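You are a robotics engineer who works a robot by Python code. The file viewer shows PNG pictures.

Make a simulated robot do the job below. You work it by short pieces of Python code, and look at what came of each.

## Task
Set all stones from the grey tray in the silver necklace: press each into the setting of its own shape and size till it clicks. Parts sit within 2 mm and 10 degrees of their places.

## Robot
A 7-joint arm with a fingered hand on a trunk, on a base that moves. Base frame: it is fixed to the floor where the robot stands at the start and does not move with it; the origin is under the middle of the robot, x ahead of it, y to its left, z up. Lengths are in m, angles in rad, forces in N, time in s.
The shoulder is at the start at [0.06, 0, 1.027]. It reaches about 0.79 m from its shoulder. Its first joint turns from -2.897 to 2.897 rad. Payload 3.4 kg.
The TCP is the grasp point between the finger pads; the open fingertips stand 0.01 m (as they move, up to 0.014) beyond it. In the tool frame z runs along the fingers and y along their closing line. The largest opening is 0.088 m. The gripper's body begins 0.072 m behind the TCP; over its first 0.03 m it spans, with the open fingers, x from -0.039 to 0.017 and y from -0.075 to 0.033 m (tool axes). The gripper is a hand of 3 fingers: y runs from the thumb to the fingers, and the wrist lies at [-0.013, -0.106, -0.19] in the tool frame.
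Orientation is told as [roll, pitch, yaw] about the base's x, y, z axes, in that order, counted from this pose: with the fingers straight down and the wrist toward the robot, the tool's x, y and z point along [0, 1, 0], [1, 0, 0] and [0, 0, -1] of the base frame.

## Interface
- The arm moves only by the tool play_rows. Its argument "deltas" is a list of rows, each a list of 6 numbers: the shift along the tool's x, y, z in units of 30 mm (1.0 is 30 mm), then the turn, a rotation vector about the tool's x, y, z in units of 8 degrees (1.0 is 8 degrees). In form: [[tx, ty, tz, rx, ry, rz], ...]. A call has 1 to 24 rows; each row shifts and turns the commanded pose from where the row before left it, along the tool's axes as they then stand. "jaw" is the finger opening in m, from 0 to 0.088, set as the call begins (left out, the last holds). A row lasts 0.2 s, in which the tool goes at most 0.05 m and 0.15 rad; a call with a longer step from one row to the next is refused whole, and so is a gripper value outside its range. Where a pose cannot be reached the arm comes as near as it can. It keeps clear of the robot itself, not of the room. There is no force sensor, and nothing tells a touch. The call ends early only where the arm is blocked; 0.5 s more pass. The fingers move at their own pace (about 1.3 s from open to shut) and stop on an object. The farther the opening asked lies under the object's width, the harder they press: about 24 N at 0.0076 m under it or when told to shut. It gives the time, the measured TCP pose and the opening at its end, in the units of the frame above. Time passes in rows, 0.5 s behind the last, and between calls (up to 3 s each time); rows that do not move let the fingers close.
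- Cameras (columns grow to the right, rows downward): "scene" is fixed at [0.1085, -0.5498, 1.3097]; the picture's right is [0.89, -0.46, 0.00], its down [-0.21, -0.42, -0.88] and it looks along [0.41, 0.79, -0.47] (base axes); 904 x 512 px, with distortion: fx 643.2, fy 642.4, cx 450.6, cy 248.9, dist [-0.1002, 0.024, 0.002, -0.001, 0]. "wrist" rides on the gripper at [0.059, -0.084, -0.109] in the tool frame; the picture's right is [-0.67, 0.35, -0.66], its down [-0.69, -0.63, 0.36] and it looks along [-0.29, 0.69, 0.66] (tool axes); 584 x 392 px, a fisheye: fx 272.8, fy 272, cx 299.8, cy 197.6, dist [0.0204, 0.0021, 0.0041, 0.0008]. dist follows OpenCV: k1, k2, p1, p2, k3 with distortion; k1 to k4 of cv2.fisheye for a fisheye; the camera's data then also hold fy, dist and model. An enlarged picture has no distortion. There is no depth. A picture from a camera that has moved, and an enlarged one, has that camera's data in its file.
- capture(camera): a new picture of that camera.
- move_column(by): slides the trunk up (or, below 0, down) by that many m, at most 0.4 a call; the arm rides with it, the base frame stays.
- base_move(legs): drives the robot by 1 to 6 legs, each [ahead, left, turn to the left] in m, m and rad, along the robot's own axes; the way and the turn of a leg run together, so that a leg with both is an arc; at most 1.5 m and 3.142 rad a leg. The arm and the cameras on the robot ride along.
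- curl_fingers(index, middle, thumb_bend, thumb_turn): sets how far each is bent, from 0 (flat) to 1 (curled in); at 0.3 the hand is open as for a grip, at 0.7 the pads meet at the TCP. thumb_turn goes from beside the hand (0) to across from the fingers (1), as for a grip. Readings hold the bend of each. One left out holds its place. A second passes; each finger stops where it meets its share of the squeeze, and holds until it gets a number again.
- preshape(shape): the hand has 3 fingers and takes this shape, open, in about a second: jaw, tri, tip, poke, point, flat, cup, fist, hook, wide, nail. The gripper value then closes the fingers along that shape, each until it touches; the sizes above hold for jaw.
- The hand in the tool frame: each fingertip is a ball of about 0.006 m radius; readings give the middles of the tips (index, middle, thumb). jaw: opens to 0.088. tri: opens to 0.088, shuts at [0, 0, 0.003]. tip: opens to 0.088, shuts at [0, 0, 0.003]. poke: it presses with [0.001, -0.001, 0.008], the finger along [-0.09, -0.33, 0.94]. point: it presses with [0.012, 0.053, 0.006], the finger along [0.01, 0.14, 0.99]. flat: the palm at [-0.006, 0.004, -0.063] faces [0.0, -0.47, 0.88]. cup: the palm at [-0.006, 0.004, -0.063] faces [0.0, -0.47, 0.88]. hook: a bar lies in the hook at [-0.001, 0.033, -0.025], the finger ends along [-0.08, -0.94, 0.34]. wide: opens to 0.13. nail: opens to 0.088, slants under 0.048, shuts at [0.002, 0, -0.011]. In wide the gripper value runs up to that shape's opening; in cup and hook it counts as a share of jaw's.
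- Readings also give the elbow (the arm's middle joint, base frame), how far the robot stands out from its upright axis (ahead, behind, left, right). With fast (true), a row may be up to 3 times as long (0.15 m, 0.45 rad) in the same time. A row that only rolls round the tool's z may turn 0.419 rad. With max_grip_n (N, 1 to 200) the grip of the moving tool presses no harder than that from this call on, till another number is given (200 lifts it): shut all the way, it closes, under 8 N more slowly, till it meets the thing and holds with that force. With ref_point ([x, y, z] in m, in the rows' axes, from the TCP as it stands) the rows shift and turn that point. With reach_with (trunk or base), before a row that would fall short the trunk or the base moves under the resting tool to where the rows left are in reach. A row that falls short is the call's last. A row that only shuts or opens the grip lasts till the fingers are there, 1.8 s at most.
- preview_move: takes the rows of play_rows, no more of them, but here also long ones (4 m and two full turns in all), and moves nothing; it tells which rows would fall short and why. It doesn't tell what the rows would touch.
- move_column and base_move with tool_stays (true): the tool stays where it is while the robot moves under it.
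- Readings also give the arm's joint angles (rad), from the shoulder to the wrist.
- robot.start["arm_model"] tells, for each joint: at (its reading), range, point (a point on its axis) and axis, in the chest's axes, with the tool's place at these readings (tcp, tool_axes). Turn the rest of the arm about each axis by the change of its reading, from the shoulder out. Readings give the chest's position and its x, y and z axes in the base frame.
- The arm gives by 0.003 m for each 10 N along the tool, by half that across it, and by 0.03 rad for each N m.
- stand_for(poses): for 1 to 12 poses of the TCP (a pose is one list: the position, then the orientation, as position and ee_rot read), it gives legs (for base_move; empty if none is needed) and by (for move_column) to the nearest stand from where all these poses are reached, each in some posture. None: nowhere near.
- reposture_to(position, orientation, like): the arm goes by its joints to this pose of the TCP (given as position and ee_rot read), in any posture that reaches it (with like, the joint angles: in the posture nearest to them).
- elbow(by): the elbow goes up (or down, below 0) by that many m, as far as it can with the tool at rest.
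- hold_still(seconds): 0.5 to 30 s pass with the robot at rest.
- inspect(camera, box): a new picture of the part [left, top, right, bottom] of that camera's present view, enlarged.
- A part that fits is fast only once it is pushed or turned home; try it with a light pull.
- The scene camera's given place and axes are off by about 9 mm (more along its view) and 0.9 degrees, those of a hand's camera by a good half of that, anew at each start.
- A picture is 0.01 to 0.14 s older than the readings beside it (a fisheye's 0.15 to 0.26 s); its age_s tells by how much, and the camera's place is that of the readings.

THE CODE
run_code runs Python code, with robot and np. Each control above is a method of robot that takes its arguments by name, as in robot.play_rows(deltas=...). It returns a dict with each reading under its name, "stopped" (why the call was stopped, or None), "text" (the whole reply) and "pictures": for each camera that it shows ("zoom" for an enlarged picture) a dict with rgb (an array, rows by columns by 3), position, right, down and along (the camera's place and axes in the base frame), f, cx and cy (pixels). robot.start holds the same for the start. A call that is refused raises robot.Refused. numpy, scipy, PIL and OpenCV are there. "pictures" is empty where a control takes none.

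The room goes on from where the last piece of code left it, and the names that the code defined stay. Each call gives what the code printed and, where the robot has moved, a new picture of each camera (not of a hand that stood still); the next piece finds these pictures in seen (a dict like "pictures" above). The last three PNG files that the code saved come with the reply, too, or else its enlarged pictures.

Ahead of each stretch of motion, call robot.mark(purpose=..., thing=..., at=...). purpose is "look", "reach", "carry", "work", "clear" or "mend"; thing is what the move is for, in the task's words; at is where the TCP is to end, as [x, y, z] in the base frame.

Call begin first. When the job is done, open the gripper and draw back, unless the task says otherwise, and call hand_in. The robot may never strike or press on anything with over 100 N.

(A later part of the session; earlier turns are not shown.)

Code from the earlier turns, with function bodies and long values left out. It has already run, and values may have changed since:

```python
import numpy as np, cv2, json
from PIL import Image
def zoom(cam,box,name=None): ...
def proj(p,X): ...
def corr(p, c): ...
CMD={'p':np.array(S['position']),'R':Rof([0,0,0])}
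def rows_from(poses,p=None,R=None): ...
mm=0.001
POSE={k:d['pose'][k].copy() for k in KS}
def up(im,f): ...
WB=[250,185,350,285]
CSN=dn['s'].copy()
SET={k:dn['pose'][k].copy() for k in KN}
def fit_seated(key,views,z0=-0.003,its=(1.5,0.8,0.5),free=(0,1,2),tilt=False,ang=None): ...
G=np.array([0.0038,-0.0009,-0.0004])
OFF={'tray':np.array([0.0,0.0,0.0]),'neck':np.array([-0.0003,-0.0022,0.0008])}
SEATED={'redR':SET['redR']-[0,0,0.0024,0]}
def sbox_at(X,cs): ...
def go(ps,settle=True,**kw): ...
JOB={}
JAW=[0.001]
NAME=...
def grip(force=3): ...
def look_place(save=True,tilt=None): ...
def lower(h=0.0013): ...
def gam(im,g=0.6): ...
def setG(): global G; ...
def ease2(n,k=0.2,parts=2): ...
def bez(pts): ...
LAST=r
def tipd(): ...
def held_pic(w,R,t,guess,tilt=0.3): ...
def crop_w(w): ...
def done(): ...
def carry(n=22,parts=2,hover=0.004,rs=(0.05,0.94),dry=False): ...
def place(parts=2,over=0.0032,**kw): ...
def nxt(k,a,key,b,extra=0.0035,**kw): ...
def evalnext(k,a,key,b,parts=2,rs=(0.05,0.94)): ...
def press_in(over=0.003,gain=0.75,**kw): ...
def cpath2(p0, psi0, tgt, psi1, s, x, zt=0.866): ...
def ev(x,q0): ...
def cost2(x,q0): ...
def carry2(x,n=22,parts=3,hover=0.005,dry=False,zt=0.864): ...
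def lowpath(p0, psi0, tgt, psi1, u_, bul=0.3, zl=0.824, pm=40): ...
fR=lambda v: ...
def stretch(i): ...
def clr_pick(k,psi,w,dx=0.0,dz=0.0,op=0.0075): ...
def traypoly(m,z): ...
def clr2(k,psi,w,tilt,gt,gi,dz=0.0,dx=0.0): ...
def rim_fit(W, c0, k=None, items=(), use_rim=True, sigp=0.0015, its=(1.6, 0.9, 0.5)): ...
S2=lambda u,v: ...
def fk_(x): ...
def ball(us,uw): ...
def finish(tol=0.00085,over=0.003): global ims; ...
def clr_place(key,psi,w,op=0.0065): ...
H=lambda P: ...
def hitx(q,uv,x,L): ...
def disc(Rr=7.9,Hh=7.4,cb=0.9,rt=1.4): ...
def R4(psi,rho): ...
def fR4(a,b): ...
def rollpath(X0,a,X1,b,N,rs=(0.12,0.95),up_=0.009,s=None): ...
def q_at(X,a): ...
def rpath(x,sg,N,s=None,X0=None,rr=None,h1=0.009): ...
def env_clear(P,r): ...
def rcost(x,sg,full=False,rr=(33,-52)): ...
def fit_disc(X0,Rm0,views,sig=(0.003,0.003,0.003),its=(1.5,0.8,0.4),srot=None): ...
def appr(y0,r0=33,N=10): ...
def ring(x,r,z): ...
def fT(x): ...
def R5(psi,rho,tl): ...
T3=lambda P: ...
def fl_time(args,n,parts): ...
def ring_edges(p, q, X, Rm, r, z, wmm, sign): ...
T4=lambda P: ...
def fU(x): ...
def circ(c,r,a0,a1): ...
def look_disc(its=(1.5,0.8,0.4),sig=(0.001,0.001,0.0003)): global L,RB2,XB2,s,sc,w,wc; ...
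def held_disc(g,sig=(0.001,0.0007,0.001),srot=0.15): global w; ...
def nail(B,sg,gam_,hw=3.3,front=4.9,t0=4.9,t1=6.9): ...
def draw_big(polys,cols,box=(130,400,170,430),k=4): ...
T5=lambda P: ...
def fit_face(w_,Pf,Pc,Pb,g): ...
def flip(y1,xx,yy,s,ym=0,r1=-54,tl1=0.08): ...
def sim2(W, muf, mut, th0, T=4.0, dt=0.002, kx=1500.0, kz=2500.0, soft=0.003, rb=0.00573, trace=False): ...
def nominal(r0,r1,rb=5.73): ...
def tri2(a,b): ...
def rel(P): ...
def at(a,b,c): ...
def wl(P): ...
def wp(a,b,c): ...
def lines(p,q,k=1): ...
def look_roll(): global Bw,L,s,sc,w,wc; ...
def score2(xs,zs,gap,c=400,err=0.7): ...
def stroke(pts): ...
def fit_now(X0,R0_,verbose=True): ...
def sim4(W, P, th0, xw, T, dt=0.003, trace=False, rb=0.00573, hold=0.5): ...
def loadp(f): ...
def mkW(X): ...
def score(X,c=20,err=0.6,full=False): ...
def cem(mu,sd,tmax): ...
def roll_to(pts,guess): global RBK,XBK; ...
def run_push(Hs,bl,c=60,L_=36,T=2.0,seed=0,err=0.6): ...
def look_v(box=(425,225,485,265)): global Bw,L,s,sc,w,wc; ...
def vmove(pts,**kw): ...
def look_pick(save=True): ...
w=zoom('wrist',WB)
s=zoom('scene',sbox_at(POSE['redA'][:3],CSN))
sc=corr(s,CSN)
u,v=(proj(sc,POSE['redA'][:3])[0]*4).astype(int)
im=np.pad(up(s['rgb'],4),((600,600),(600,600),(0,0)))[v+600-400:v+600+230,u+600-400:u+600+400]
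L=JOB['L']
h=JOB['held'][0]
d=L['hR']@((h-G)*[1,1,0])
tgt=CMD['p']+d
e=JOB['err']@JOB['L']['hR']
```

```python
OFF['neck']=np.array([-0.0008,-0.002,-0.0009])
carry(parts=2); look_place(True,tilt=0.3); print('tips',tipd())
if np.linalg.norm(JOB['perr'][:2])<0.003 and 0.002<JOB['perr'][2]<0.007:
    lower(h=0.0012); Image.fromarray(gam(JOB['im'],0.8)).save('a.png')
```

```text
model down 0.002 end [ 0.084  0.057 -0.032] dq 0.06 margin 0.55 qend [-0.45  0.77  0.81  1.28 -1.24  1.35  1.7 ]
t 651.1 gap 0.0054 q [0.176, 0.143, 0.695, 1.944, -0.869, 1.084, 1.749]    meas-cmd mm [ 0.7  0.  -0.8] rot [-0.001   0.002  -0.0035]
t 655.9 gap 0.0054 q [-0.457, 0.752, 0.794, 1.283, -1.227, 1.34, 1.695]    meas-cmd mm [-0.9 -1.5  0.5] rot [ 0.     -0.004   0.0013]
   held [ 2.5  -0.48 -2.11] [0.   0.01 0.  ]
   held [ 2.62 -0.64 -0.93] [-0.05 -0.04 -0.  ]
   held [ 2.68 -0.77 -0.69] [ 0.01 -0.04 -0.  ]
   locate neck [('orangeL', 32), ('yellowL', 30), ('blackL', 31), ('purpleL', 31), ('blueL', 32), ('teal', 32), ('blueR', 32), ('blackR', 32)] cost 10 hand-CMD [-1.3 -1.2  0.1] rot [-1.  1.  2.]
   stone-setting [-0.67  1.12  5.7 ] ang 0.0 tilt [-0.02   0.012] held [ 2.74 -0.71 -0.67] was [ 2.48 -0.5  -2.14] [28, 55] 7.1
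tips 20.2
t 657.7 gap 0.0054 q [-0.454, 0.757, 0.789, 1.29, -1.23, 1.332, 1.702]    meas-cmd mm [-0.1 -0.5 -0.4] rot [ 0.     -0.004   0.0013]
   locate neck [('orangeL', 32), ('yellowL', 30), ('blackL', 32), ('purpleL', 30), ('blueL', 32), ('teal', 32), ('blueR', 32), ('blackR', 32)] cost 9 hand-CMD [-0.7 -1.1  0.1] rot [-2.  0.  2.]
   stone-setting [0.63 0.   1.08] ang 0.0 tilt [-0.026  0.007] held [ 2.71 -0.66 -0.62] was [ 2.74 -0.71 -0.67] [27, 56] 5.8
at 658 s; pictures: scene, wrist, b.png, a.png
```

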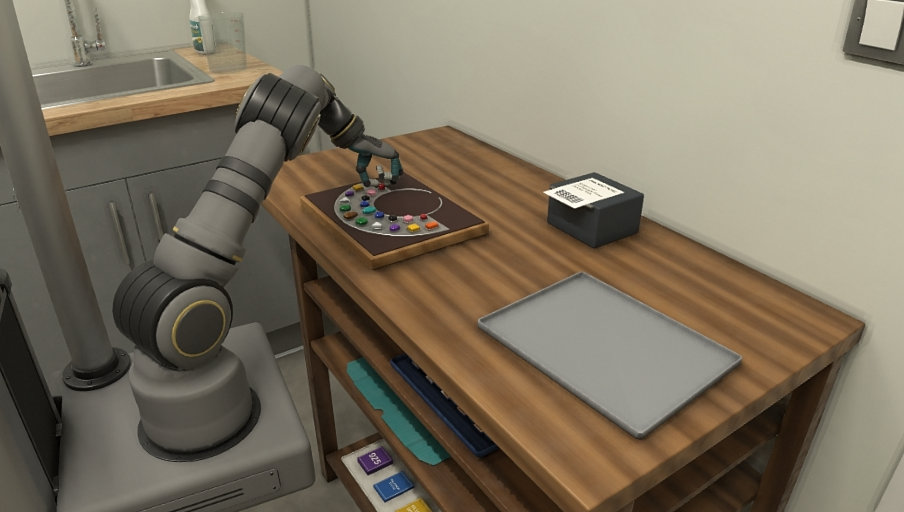

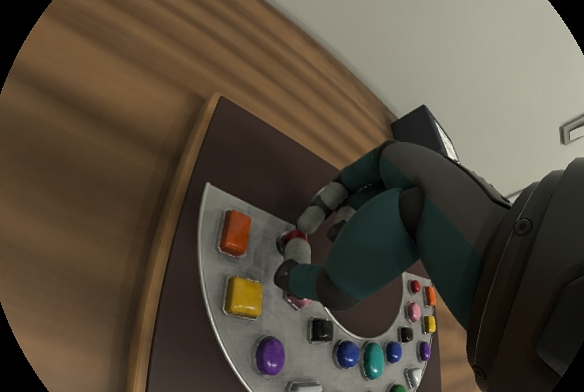

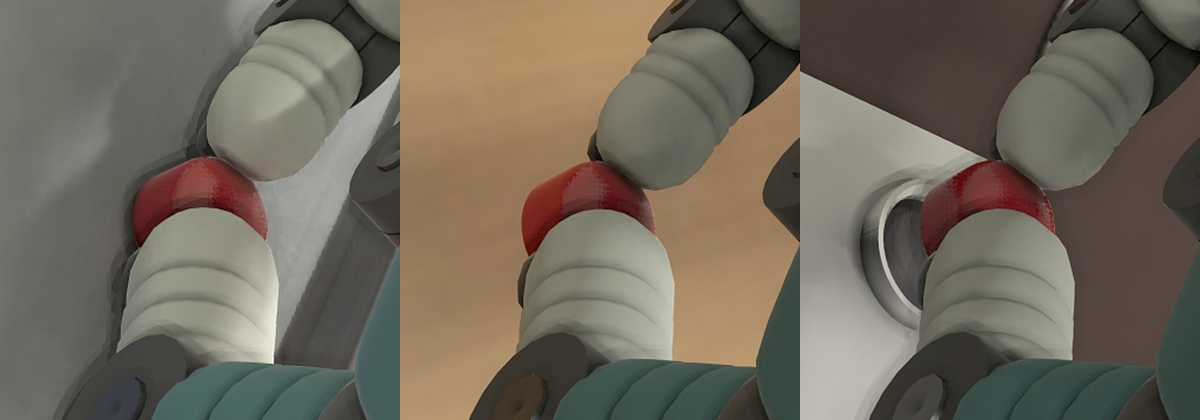

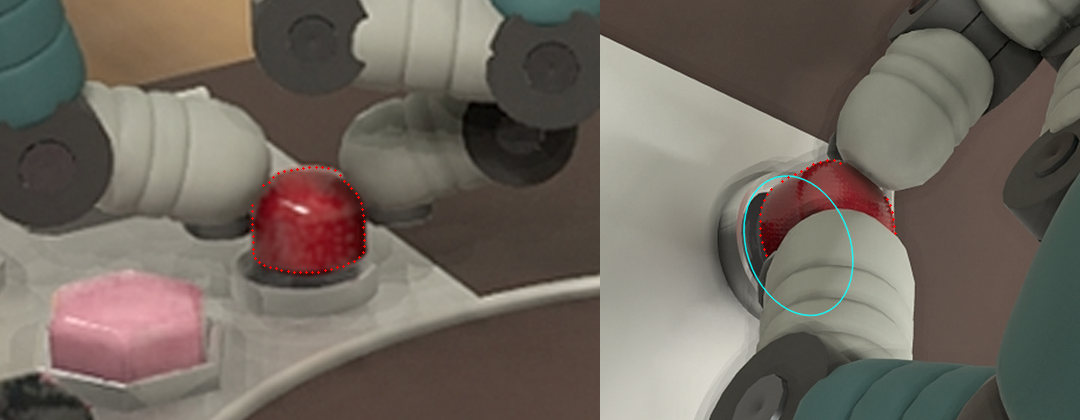

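```python
ok=finish(over=0.0036); print(ok)
```

```text
t 659.6 gap 0.0062 q [-0.456, 0.757, 0.784, 1.304, -1.234, 1.319, 1.714]    meas-cmd mm [-0.2 -1.9  2.8] rot [ 0.001  -0.004   0.0033]
   locate neck [('orangeL', 32), ('blackL', 32), ('purpleL', 31), ('blueL', 32), ('teal', 32), ('blueR', 32), ('blackR', 33), ('pinkR', 32)] cost 12 hand-CMD [-1.1 -1.3  2.8] rot [ 0. -2.  3.]
   seat [-0.17  0.23 -2.23] ang  tilt [-0.034 -0.058] [27, 15] 2.9 z only [(np.float64(-2.22), 29), (np.float64(-2.58), 13)] hand over rim [-0.3 -2.9 -3.9]
t 661.0 gap 0.0029 q [-0.456, 0.752, 0.785, 1.297, -1.227, 1.326, 1.703]    meas-cmd mm [ 0.5 -0.4 -0.5] rot [ 0.     -0.004   0.0013]
   locate neck [('orangeL', 32), ('yellowL', 30), ('blackL', 31), ('purpleL', 30), ('blueL', 32), ('teal', 32), ('blueR', 32), ('blackR', 33)] cost 10 hand-CMD [-0.9 -1.7 -0.4] rot [-1.  0.  2.]
   seat [ 0.44 -0.07 -3.72] ang  tilt [-0.006 -0.064] [32, 8] 4.7 z only [(np.float64(-3.77), 32), (np.float64(-2.72), 7)] hand over rim [-0.1 -3.3  0. ]
   tips 20.2 -> 11.7
False
at 661 s; pictures: scene, wrist, a.png
```

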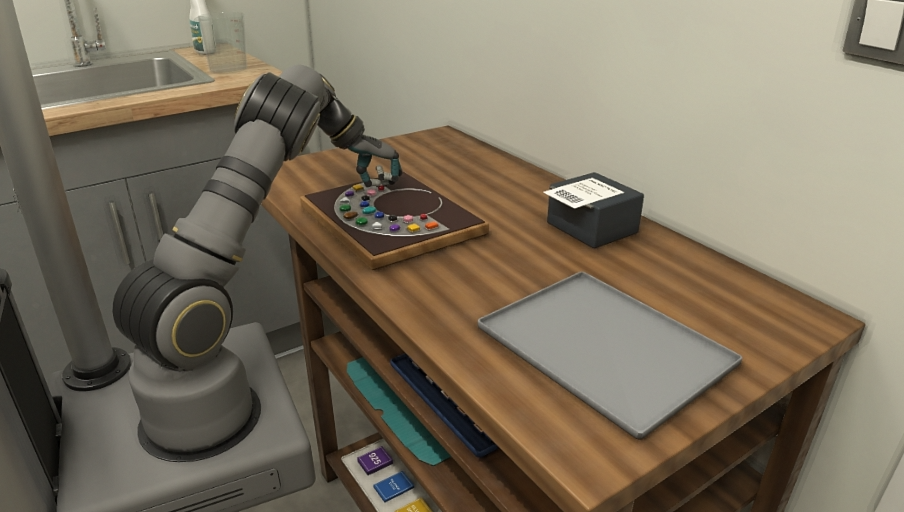

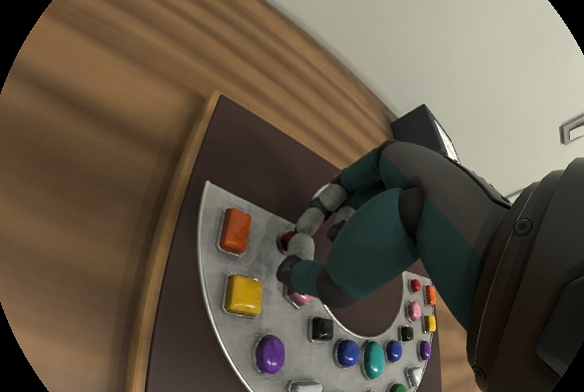

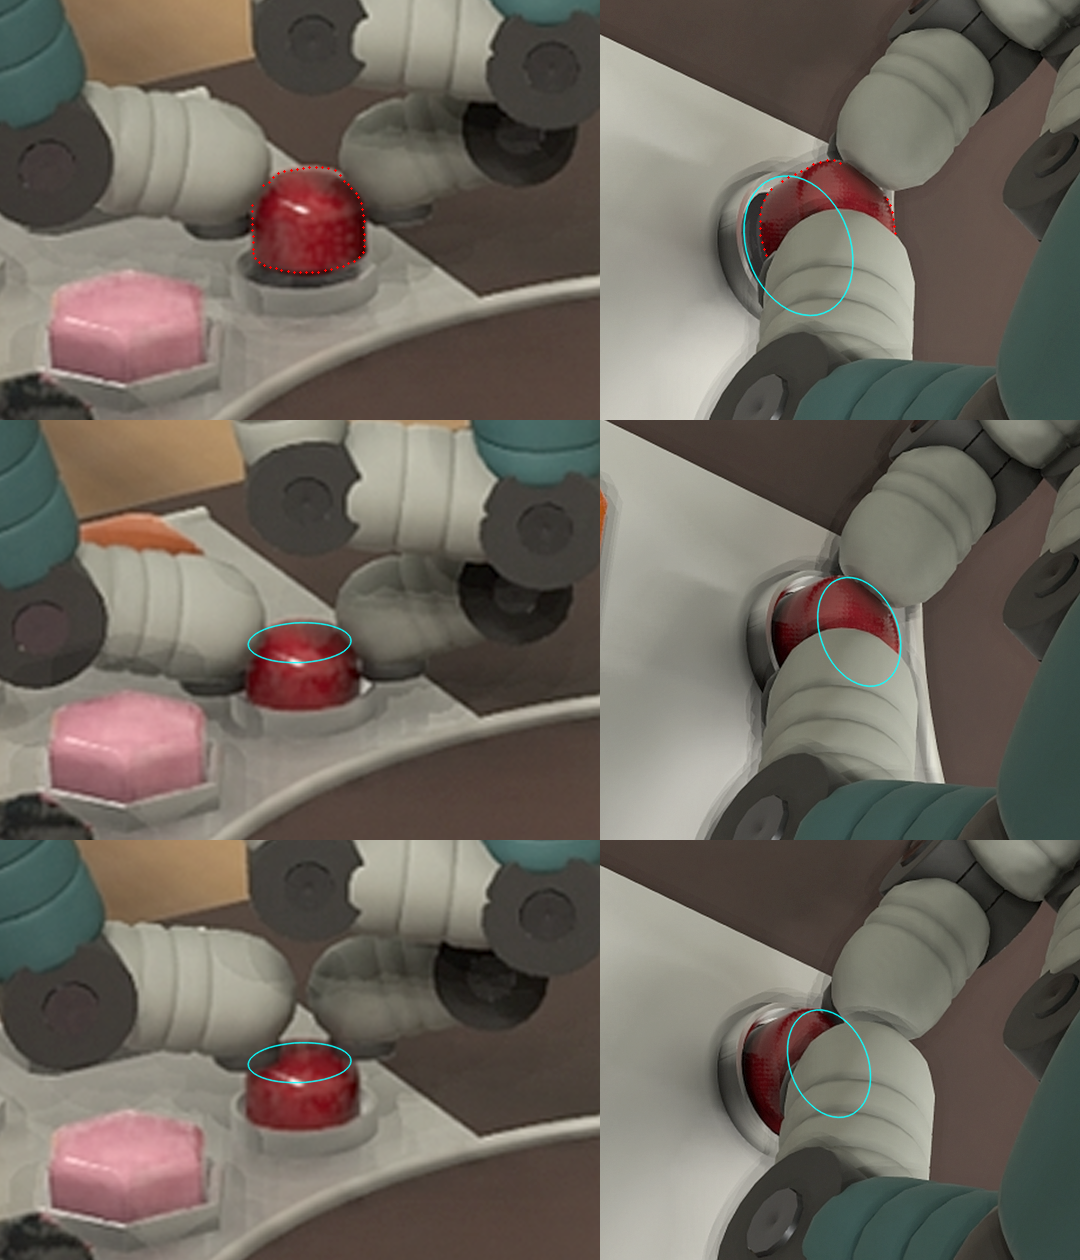

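```python
done()
res={}; tiles=[]
for key in SET:
    s=zoom('scene',sbox_at(SET[key][:3],CSN)); sc=corr(s,CSN)
    try:
        x,o,ED=fit_seated(key,[(s,sc)],-0.0024,free=(2,),its=(1.0,0.6,0.4)); res[key]=(round((x[0]-0.0024)*1000,2),len(ED[0][0]),round(o.cost,1))
    except Exception as ex: res[key]=str(ex)[:40]
    u,v=(proj(sc,SET[key][:3])[0]*3).astype(int); tiles.append(np.pad(up(s['rgb'],3),((600,600),(600,600),(0,0)))[v+600-150:v+600+90,u+600-160:u+600+160])
print(res,len(SEATED))
Image.fromarray(gam(np.vstack([np.hstack(tiles[i*5:(i+1)*5]) for i in range(4)]),0.8)).save('a.png')
```

```text
{'orangeR': (np.float64(-2.22), 33, np.float64(0.7)), 'yellowR': (np.float64(-2.42), 33, np.float64(0.4)), 'purpleR': (np.float64(-2.33), 34, np.float64(2.0)), 'whiteR': (np.float64(-2.04), 34, np.float64(1.1)), 'greenR': (np.float64(-2.45), 33, np.float64(0.8)), 'brown': (np.float64(-2.33), 31, np.float64(0.9)), 'greenL': (np.float64(-2.51), 32, np.float64(0.6)), 'whiteL': (np.float64(-2.1), 32, np.float64(0.6)), 'purpleL': (np.float64(-2.23), 33, np.float64(1.8)), 'yellowL': (np.float64(-2.23), 33, np.float64(0.7)), 'orangeL': (np.float64(-2.4), 2, np.float64(0.0)), 'redR': (np.float64(-2.24), 35, np.float64(1.5)), 'pinkR': (np.float64(-2.32), 38, np.float64(1.9)), 'blackR': (np.float64(-2.54), 31, np.float64(1.8)), 'blueR': (np.float64(-2.36), 33, np.float64(1.0)), 'teal': (np.float64(-2.51), 32, np.float64(0.6)), 'blueL': (np.float64(-2.34), 33, np.float64(1.6)), 'blackL': (np.float64(-2.24), 33, np.float64(1.3)), 'pinkL': (np.float64(-2.44), 33, np.float64(1.7)), 'redL': (np.float64(-3.85), 32, np.float64(4.0))} 20
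at 661 s; pictures: a.png
```

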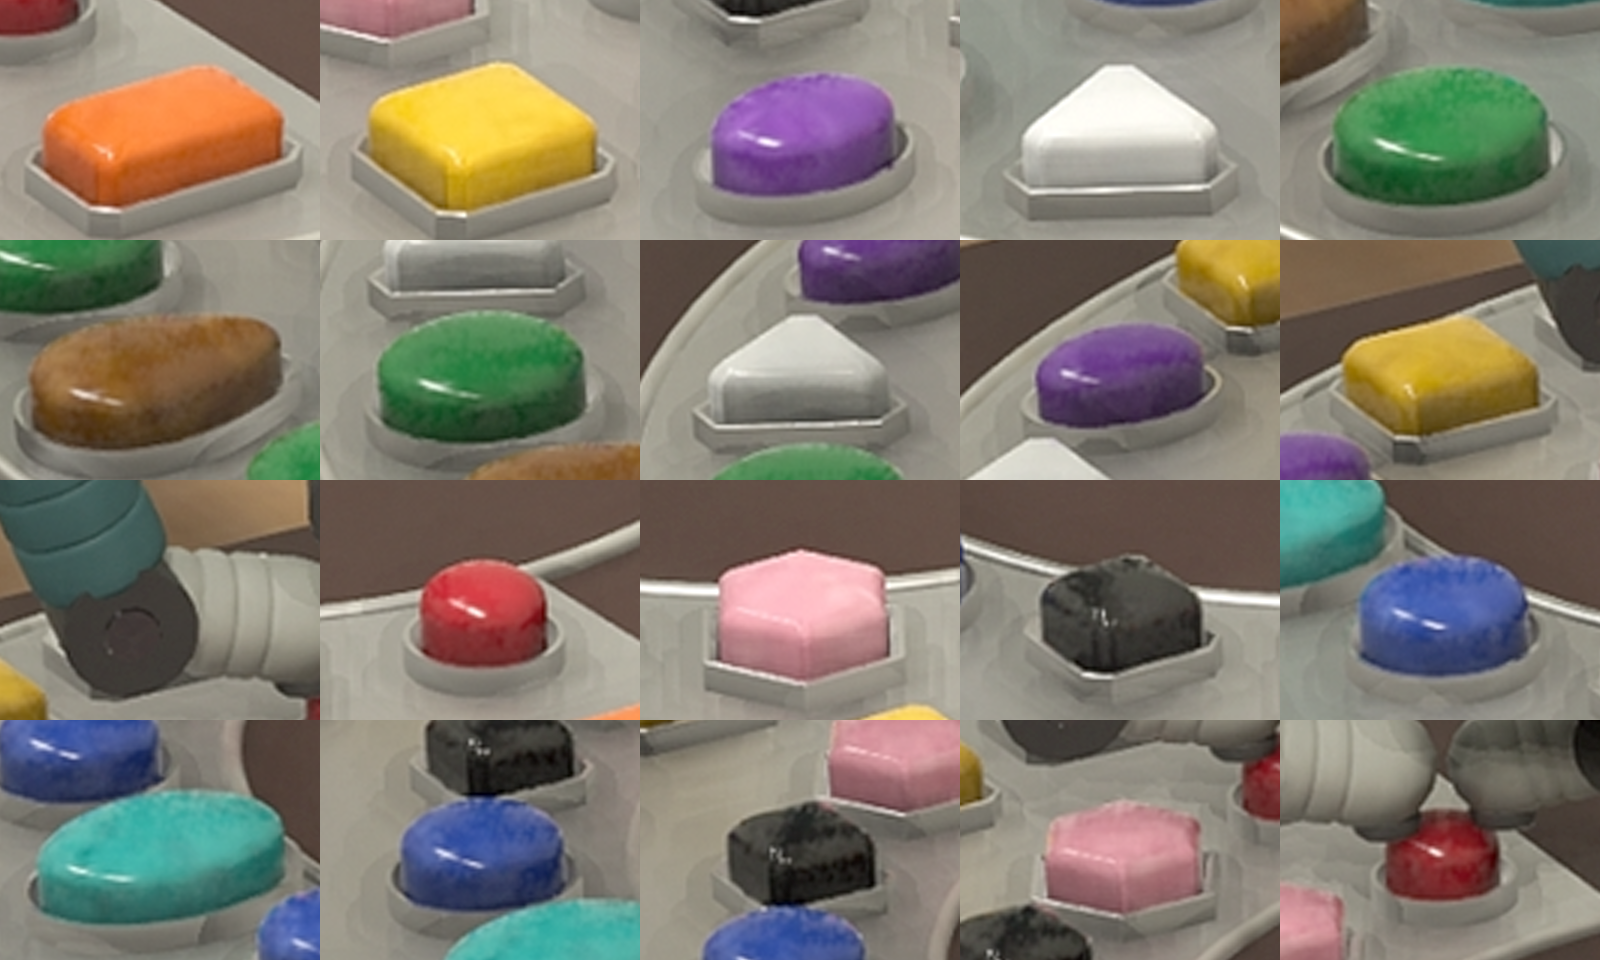

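```python
p0=CMD['p'].copy(); R=CMD['R']; end=np.array([0.385,0.44,0.985])
a=p0+[0,0,0.03]
ps1=[(p0+[0,0,z],R) for z in (0.004,0.013,0.024,0.032)]
P=bez([p0+[0,0,0.032],p0+[0,0,0.09],end+[0.03,0.02,-0.02],end])(ease2(9,0.3,1))
ps2=[(p,R) for p in P]
print(np.linalg.norm(np.diff(np.vstack([ps1[-1][0],P]),axis=0),axis=1).round(3))
pv=robot.preview_move(deltas=rows_from(ps1+ps2))['text']; print(pv[:80]); assert pv.startswith('every row')
robot.mark(purpose='clear',thing='silver necklace',at=end.tolist())
go(ps1,jaw=0.018); go(ps2,jaw=0.07); JAW[0]=0.07
```

```text
[0.005 0.015 0.026 0.028 0.028 0.028 0.026 0.015 0.005]
every row is in reach
fingertips at the last pose, as now bent (base frame): [[0
t 662.7 gap 0.0194 q [-0.468, 0.726, 0.794, 1.227, -1.194, 1.379, 1.635]    meas-cmd mm [ 0.4 -0.4 -0.4] rot [ 0.     -0.004   0.0013]
t 665.4 gap 0.07 q [-0.246, 0.227, 0.981, 1.475, -0.866, 1.503, 1.536]    meas-cmd mm [ 0.1 -0.8 -0.2] rot [ 0.     -0.004   0.0013]
at 665 s; pictures: scene, wrist
```

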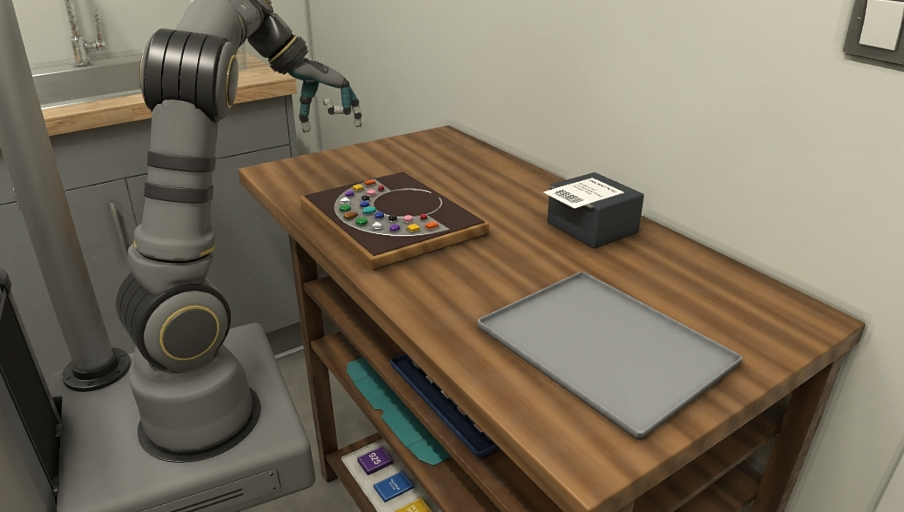

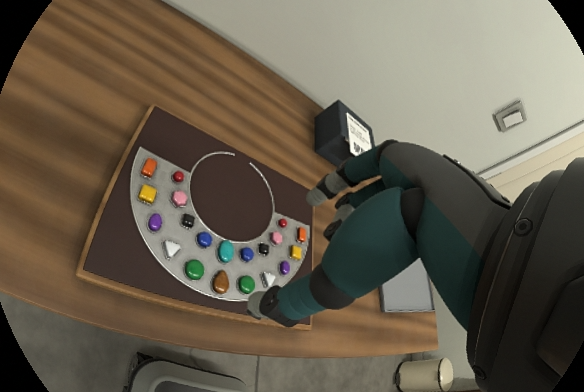

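```python
res={}
for key in SET:
    s=zoom('scene',sbox_at(SET[key][:3],CSN)); sc=corr(s,CSN)
    x,o,ED=fit_seated(key,[(s,sc)],-0.0024,free=(2,),its=(1.0,0.6,0.4)); res[key]=(float(round((x[0]-0.0024)*1000,2)),len(ED[0][0]))
print(res)
s=robot.inspect(camera='scene',box=[320,165,460,245])['pictures']['zoom']['rgb']
w=robot.inspect(camera='wrist',box=[120,135,320,310])['pictures']['zoom']['rgb']
tr=robot.inspect(camera='scene',box=[470,265,750,440])['pictures']['zoom']['rgb']
Image.fromarray(gam(up(s,1),0.85)).resize((1400,int(1400*s.shape[0]/s.shape[1])),Image.LANCZOS).save('a.png')
Image.fromarray(gam(w,0.85)).resize((1100,int(1100*w.shape[0]/w.shape[1])),Image.LANCZOS).save('b.png')
st=robot.start['pictures']['scene']['rgb']; now=robot.capture(camera='scene')['pictures']['scene']['rgb']
Image.fromarray(np.vstack([st,now])).save('c.png')
```

```text
{'orangeR': (-2.23, 33), 'yellowR': (-2.42, 33), 'purpleR': (-2.33, 34), 'whiteR': (-2.04, 34), 'greenR': (-2.47, 33), 'brown': (-2.32, 31), 'greenL': (-2.55, 32), 'whiteL': (-2.1, 33), 'purpleL': (-2.22, 33), 'yellowL': (-2.25, 33), 'orangeL': (-2.12, 33), 'redR': (-2.23, 35), 'pinkR': (-2.25, 38), 'blackR': (-2.56, 31), 'blueR': (-2.32, 33), 'teal': (-2.48, 32), 'blueL': (-2.31, 33), 'blackL': (-2.16, 34), 'pinkL': (-2.31, 33), 'redL': (-2.15, 35)}
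at 665 s; pictures: a.png, b.png, c.png
```

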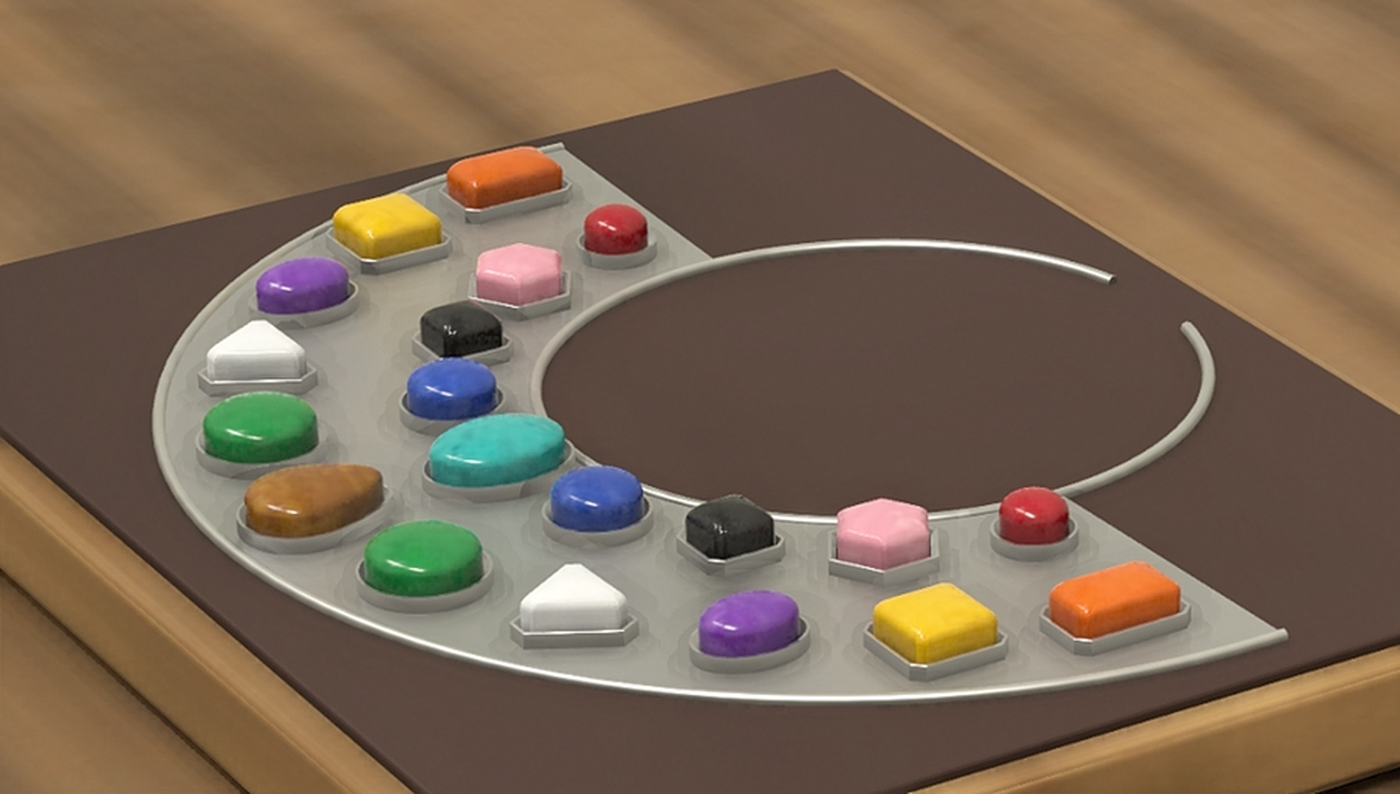

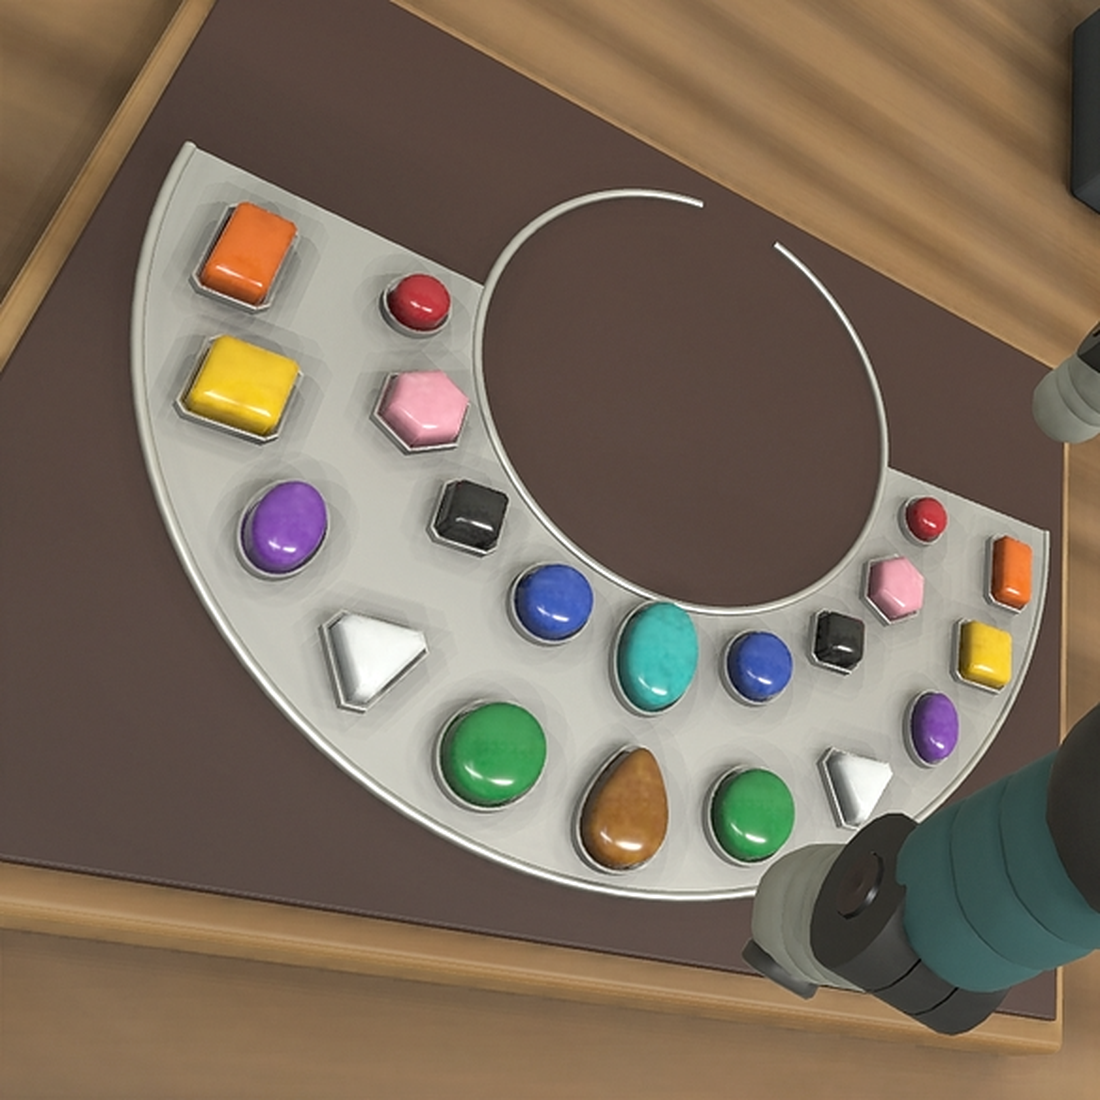

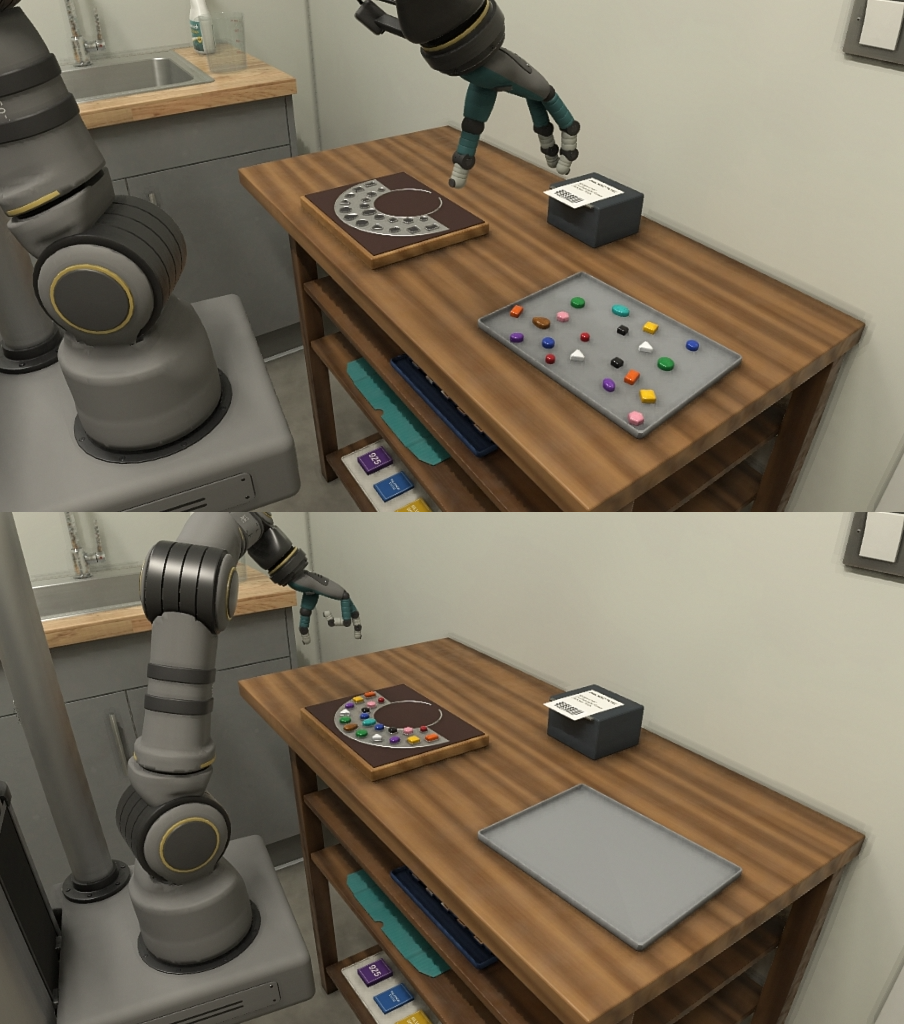

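Request:
hand_in()

```text
Handed in.
```

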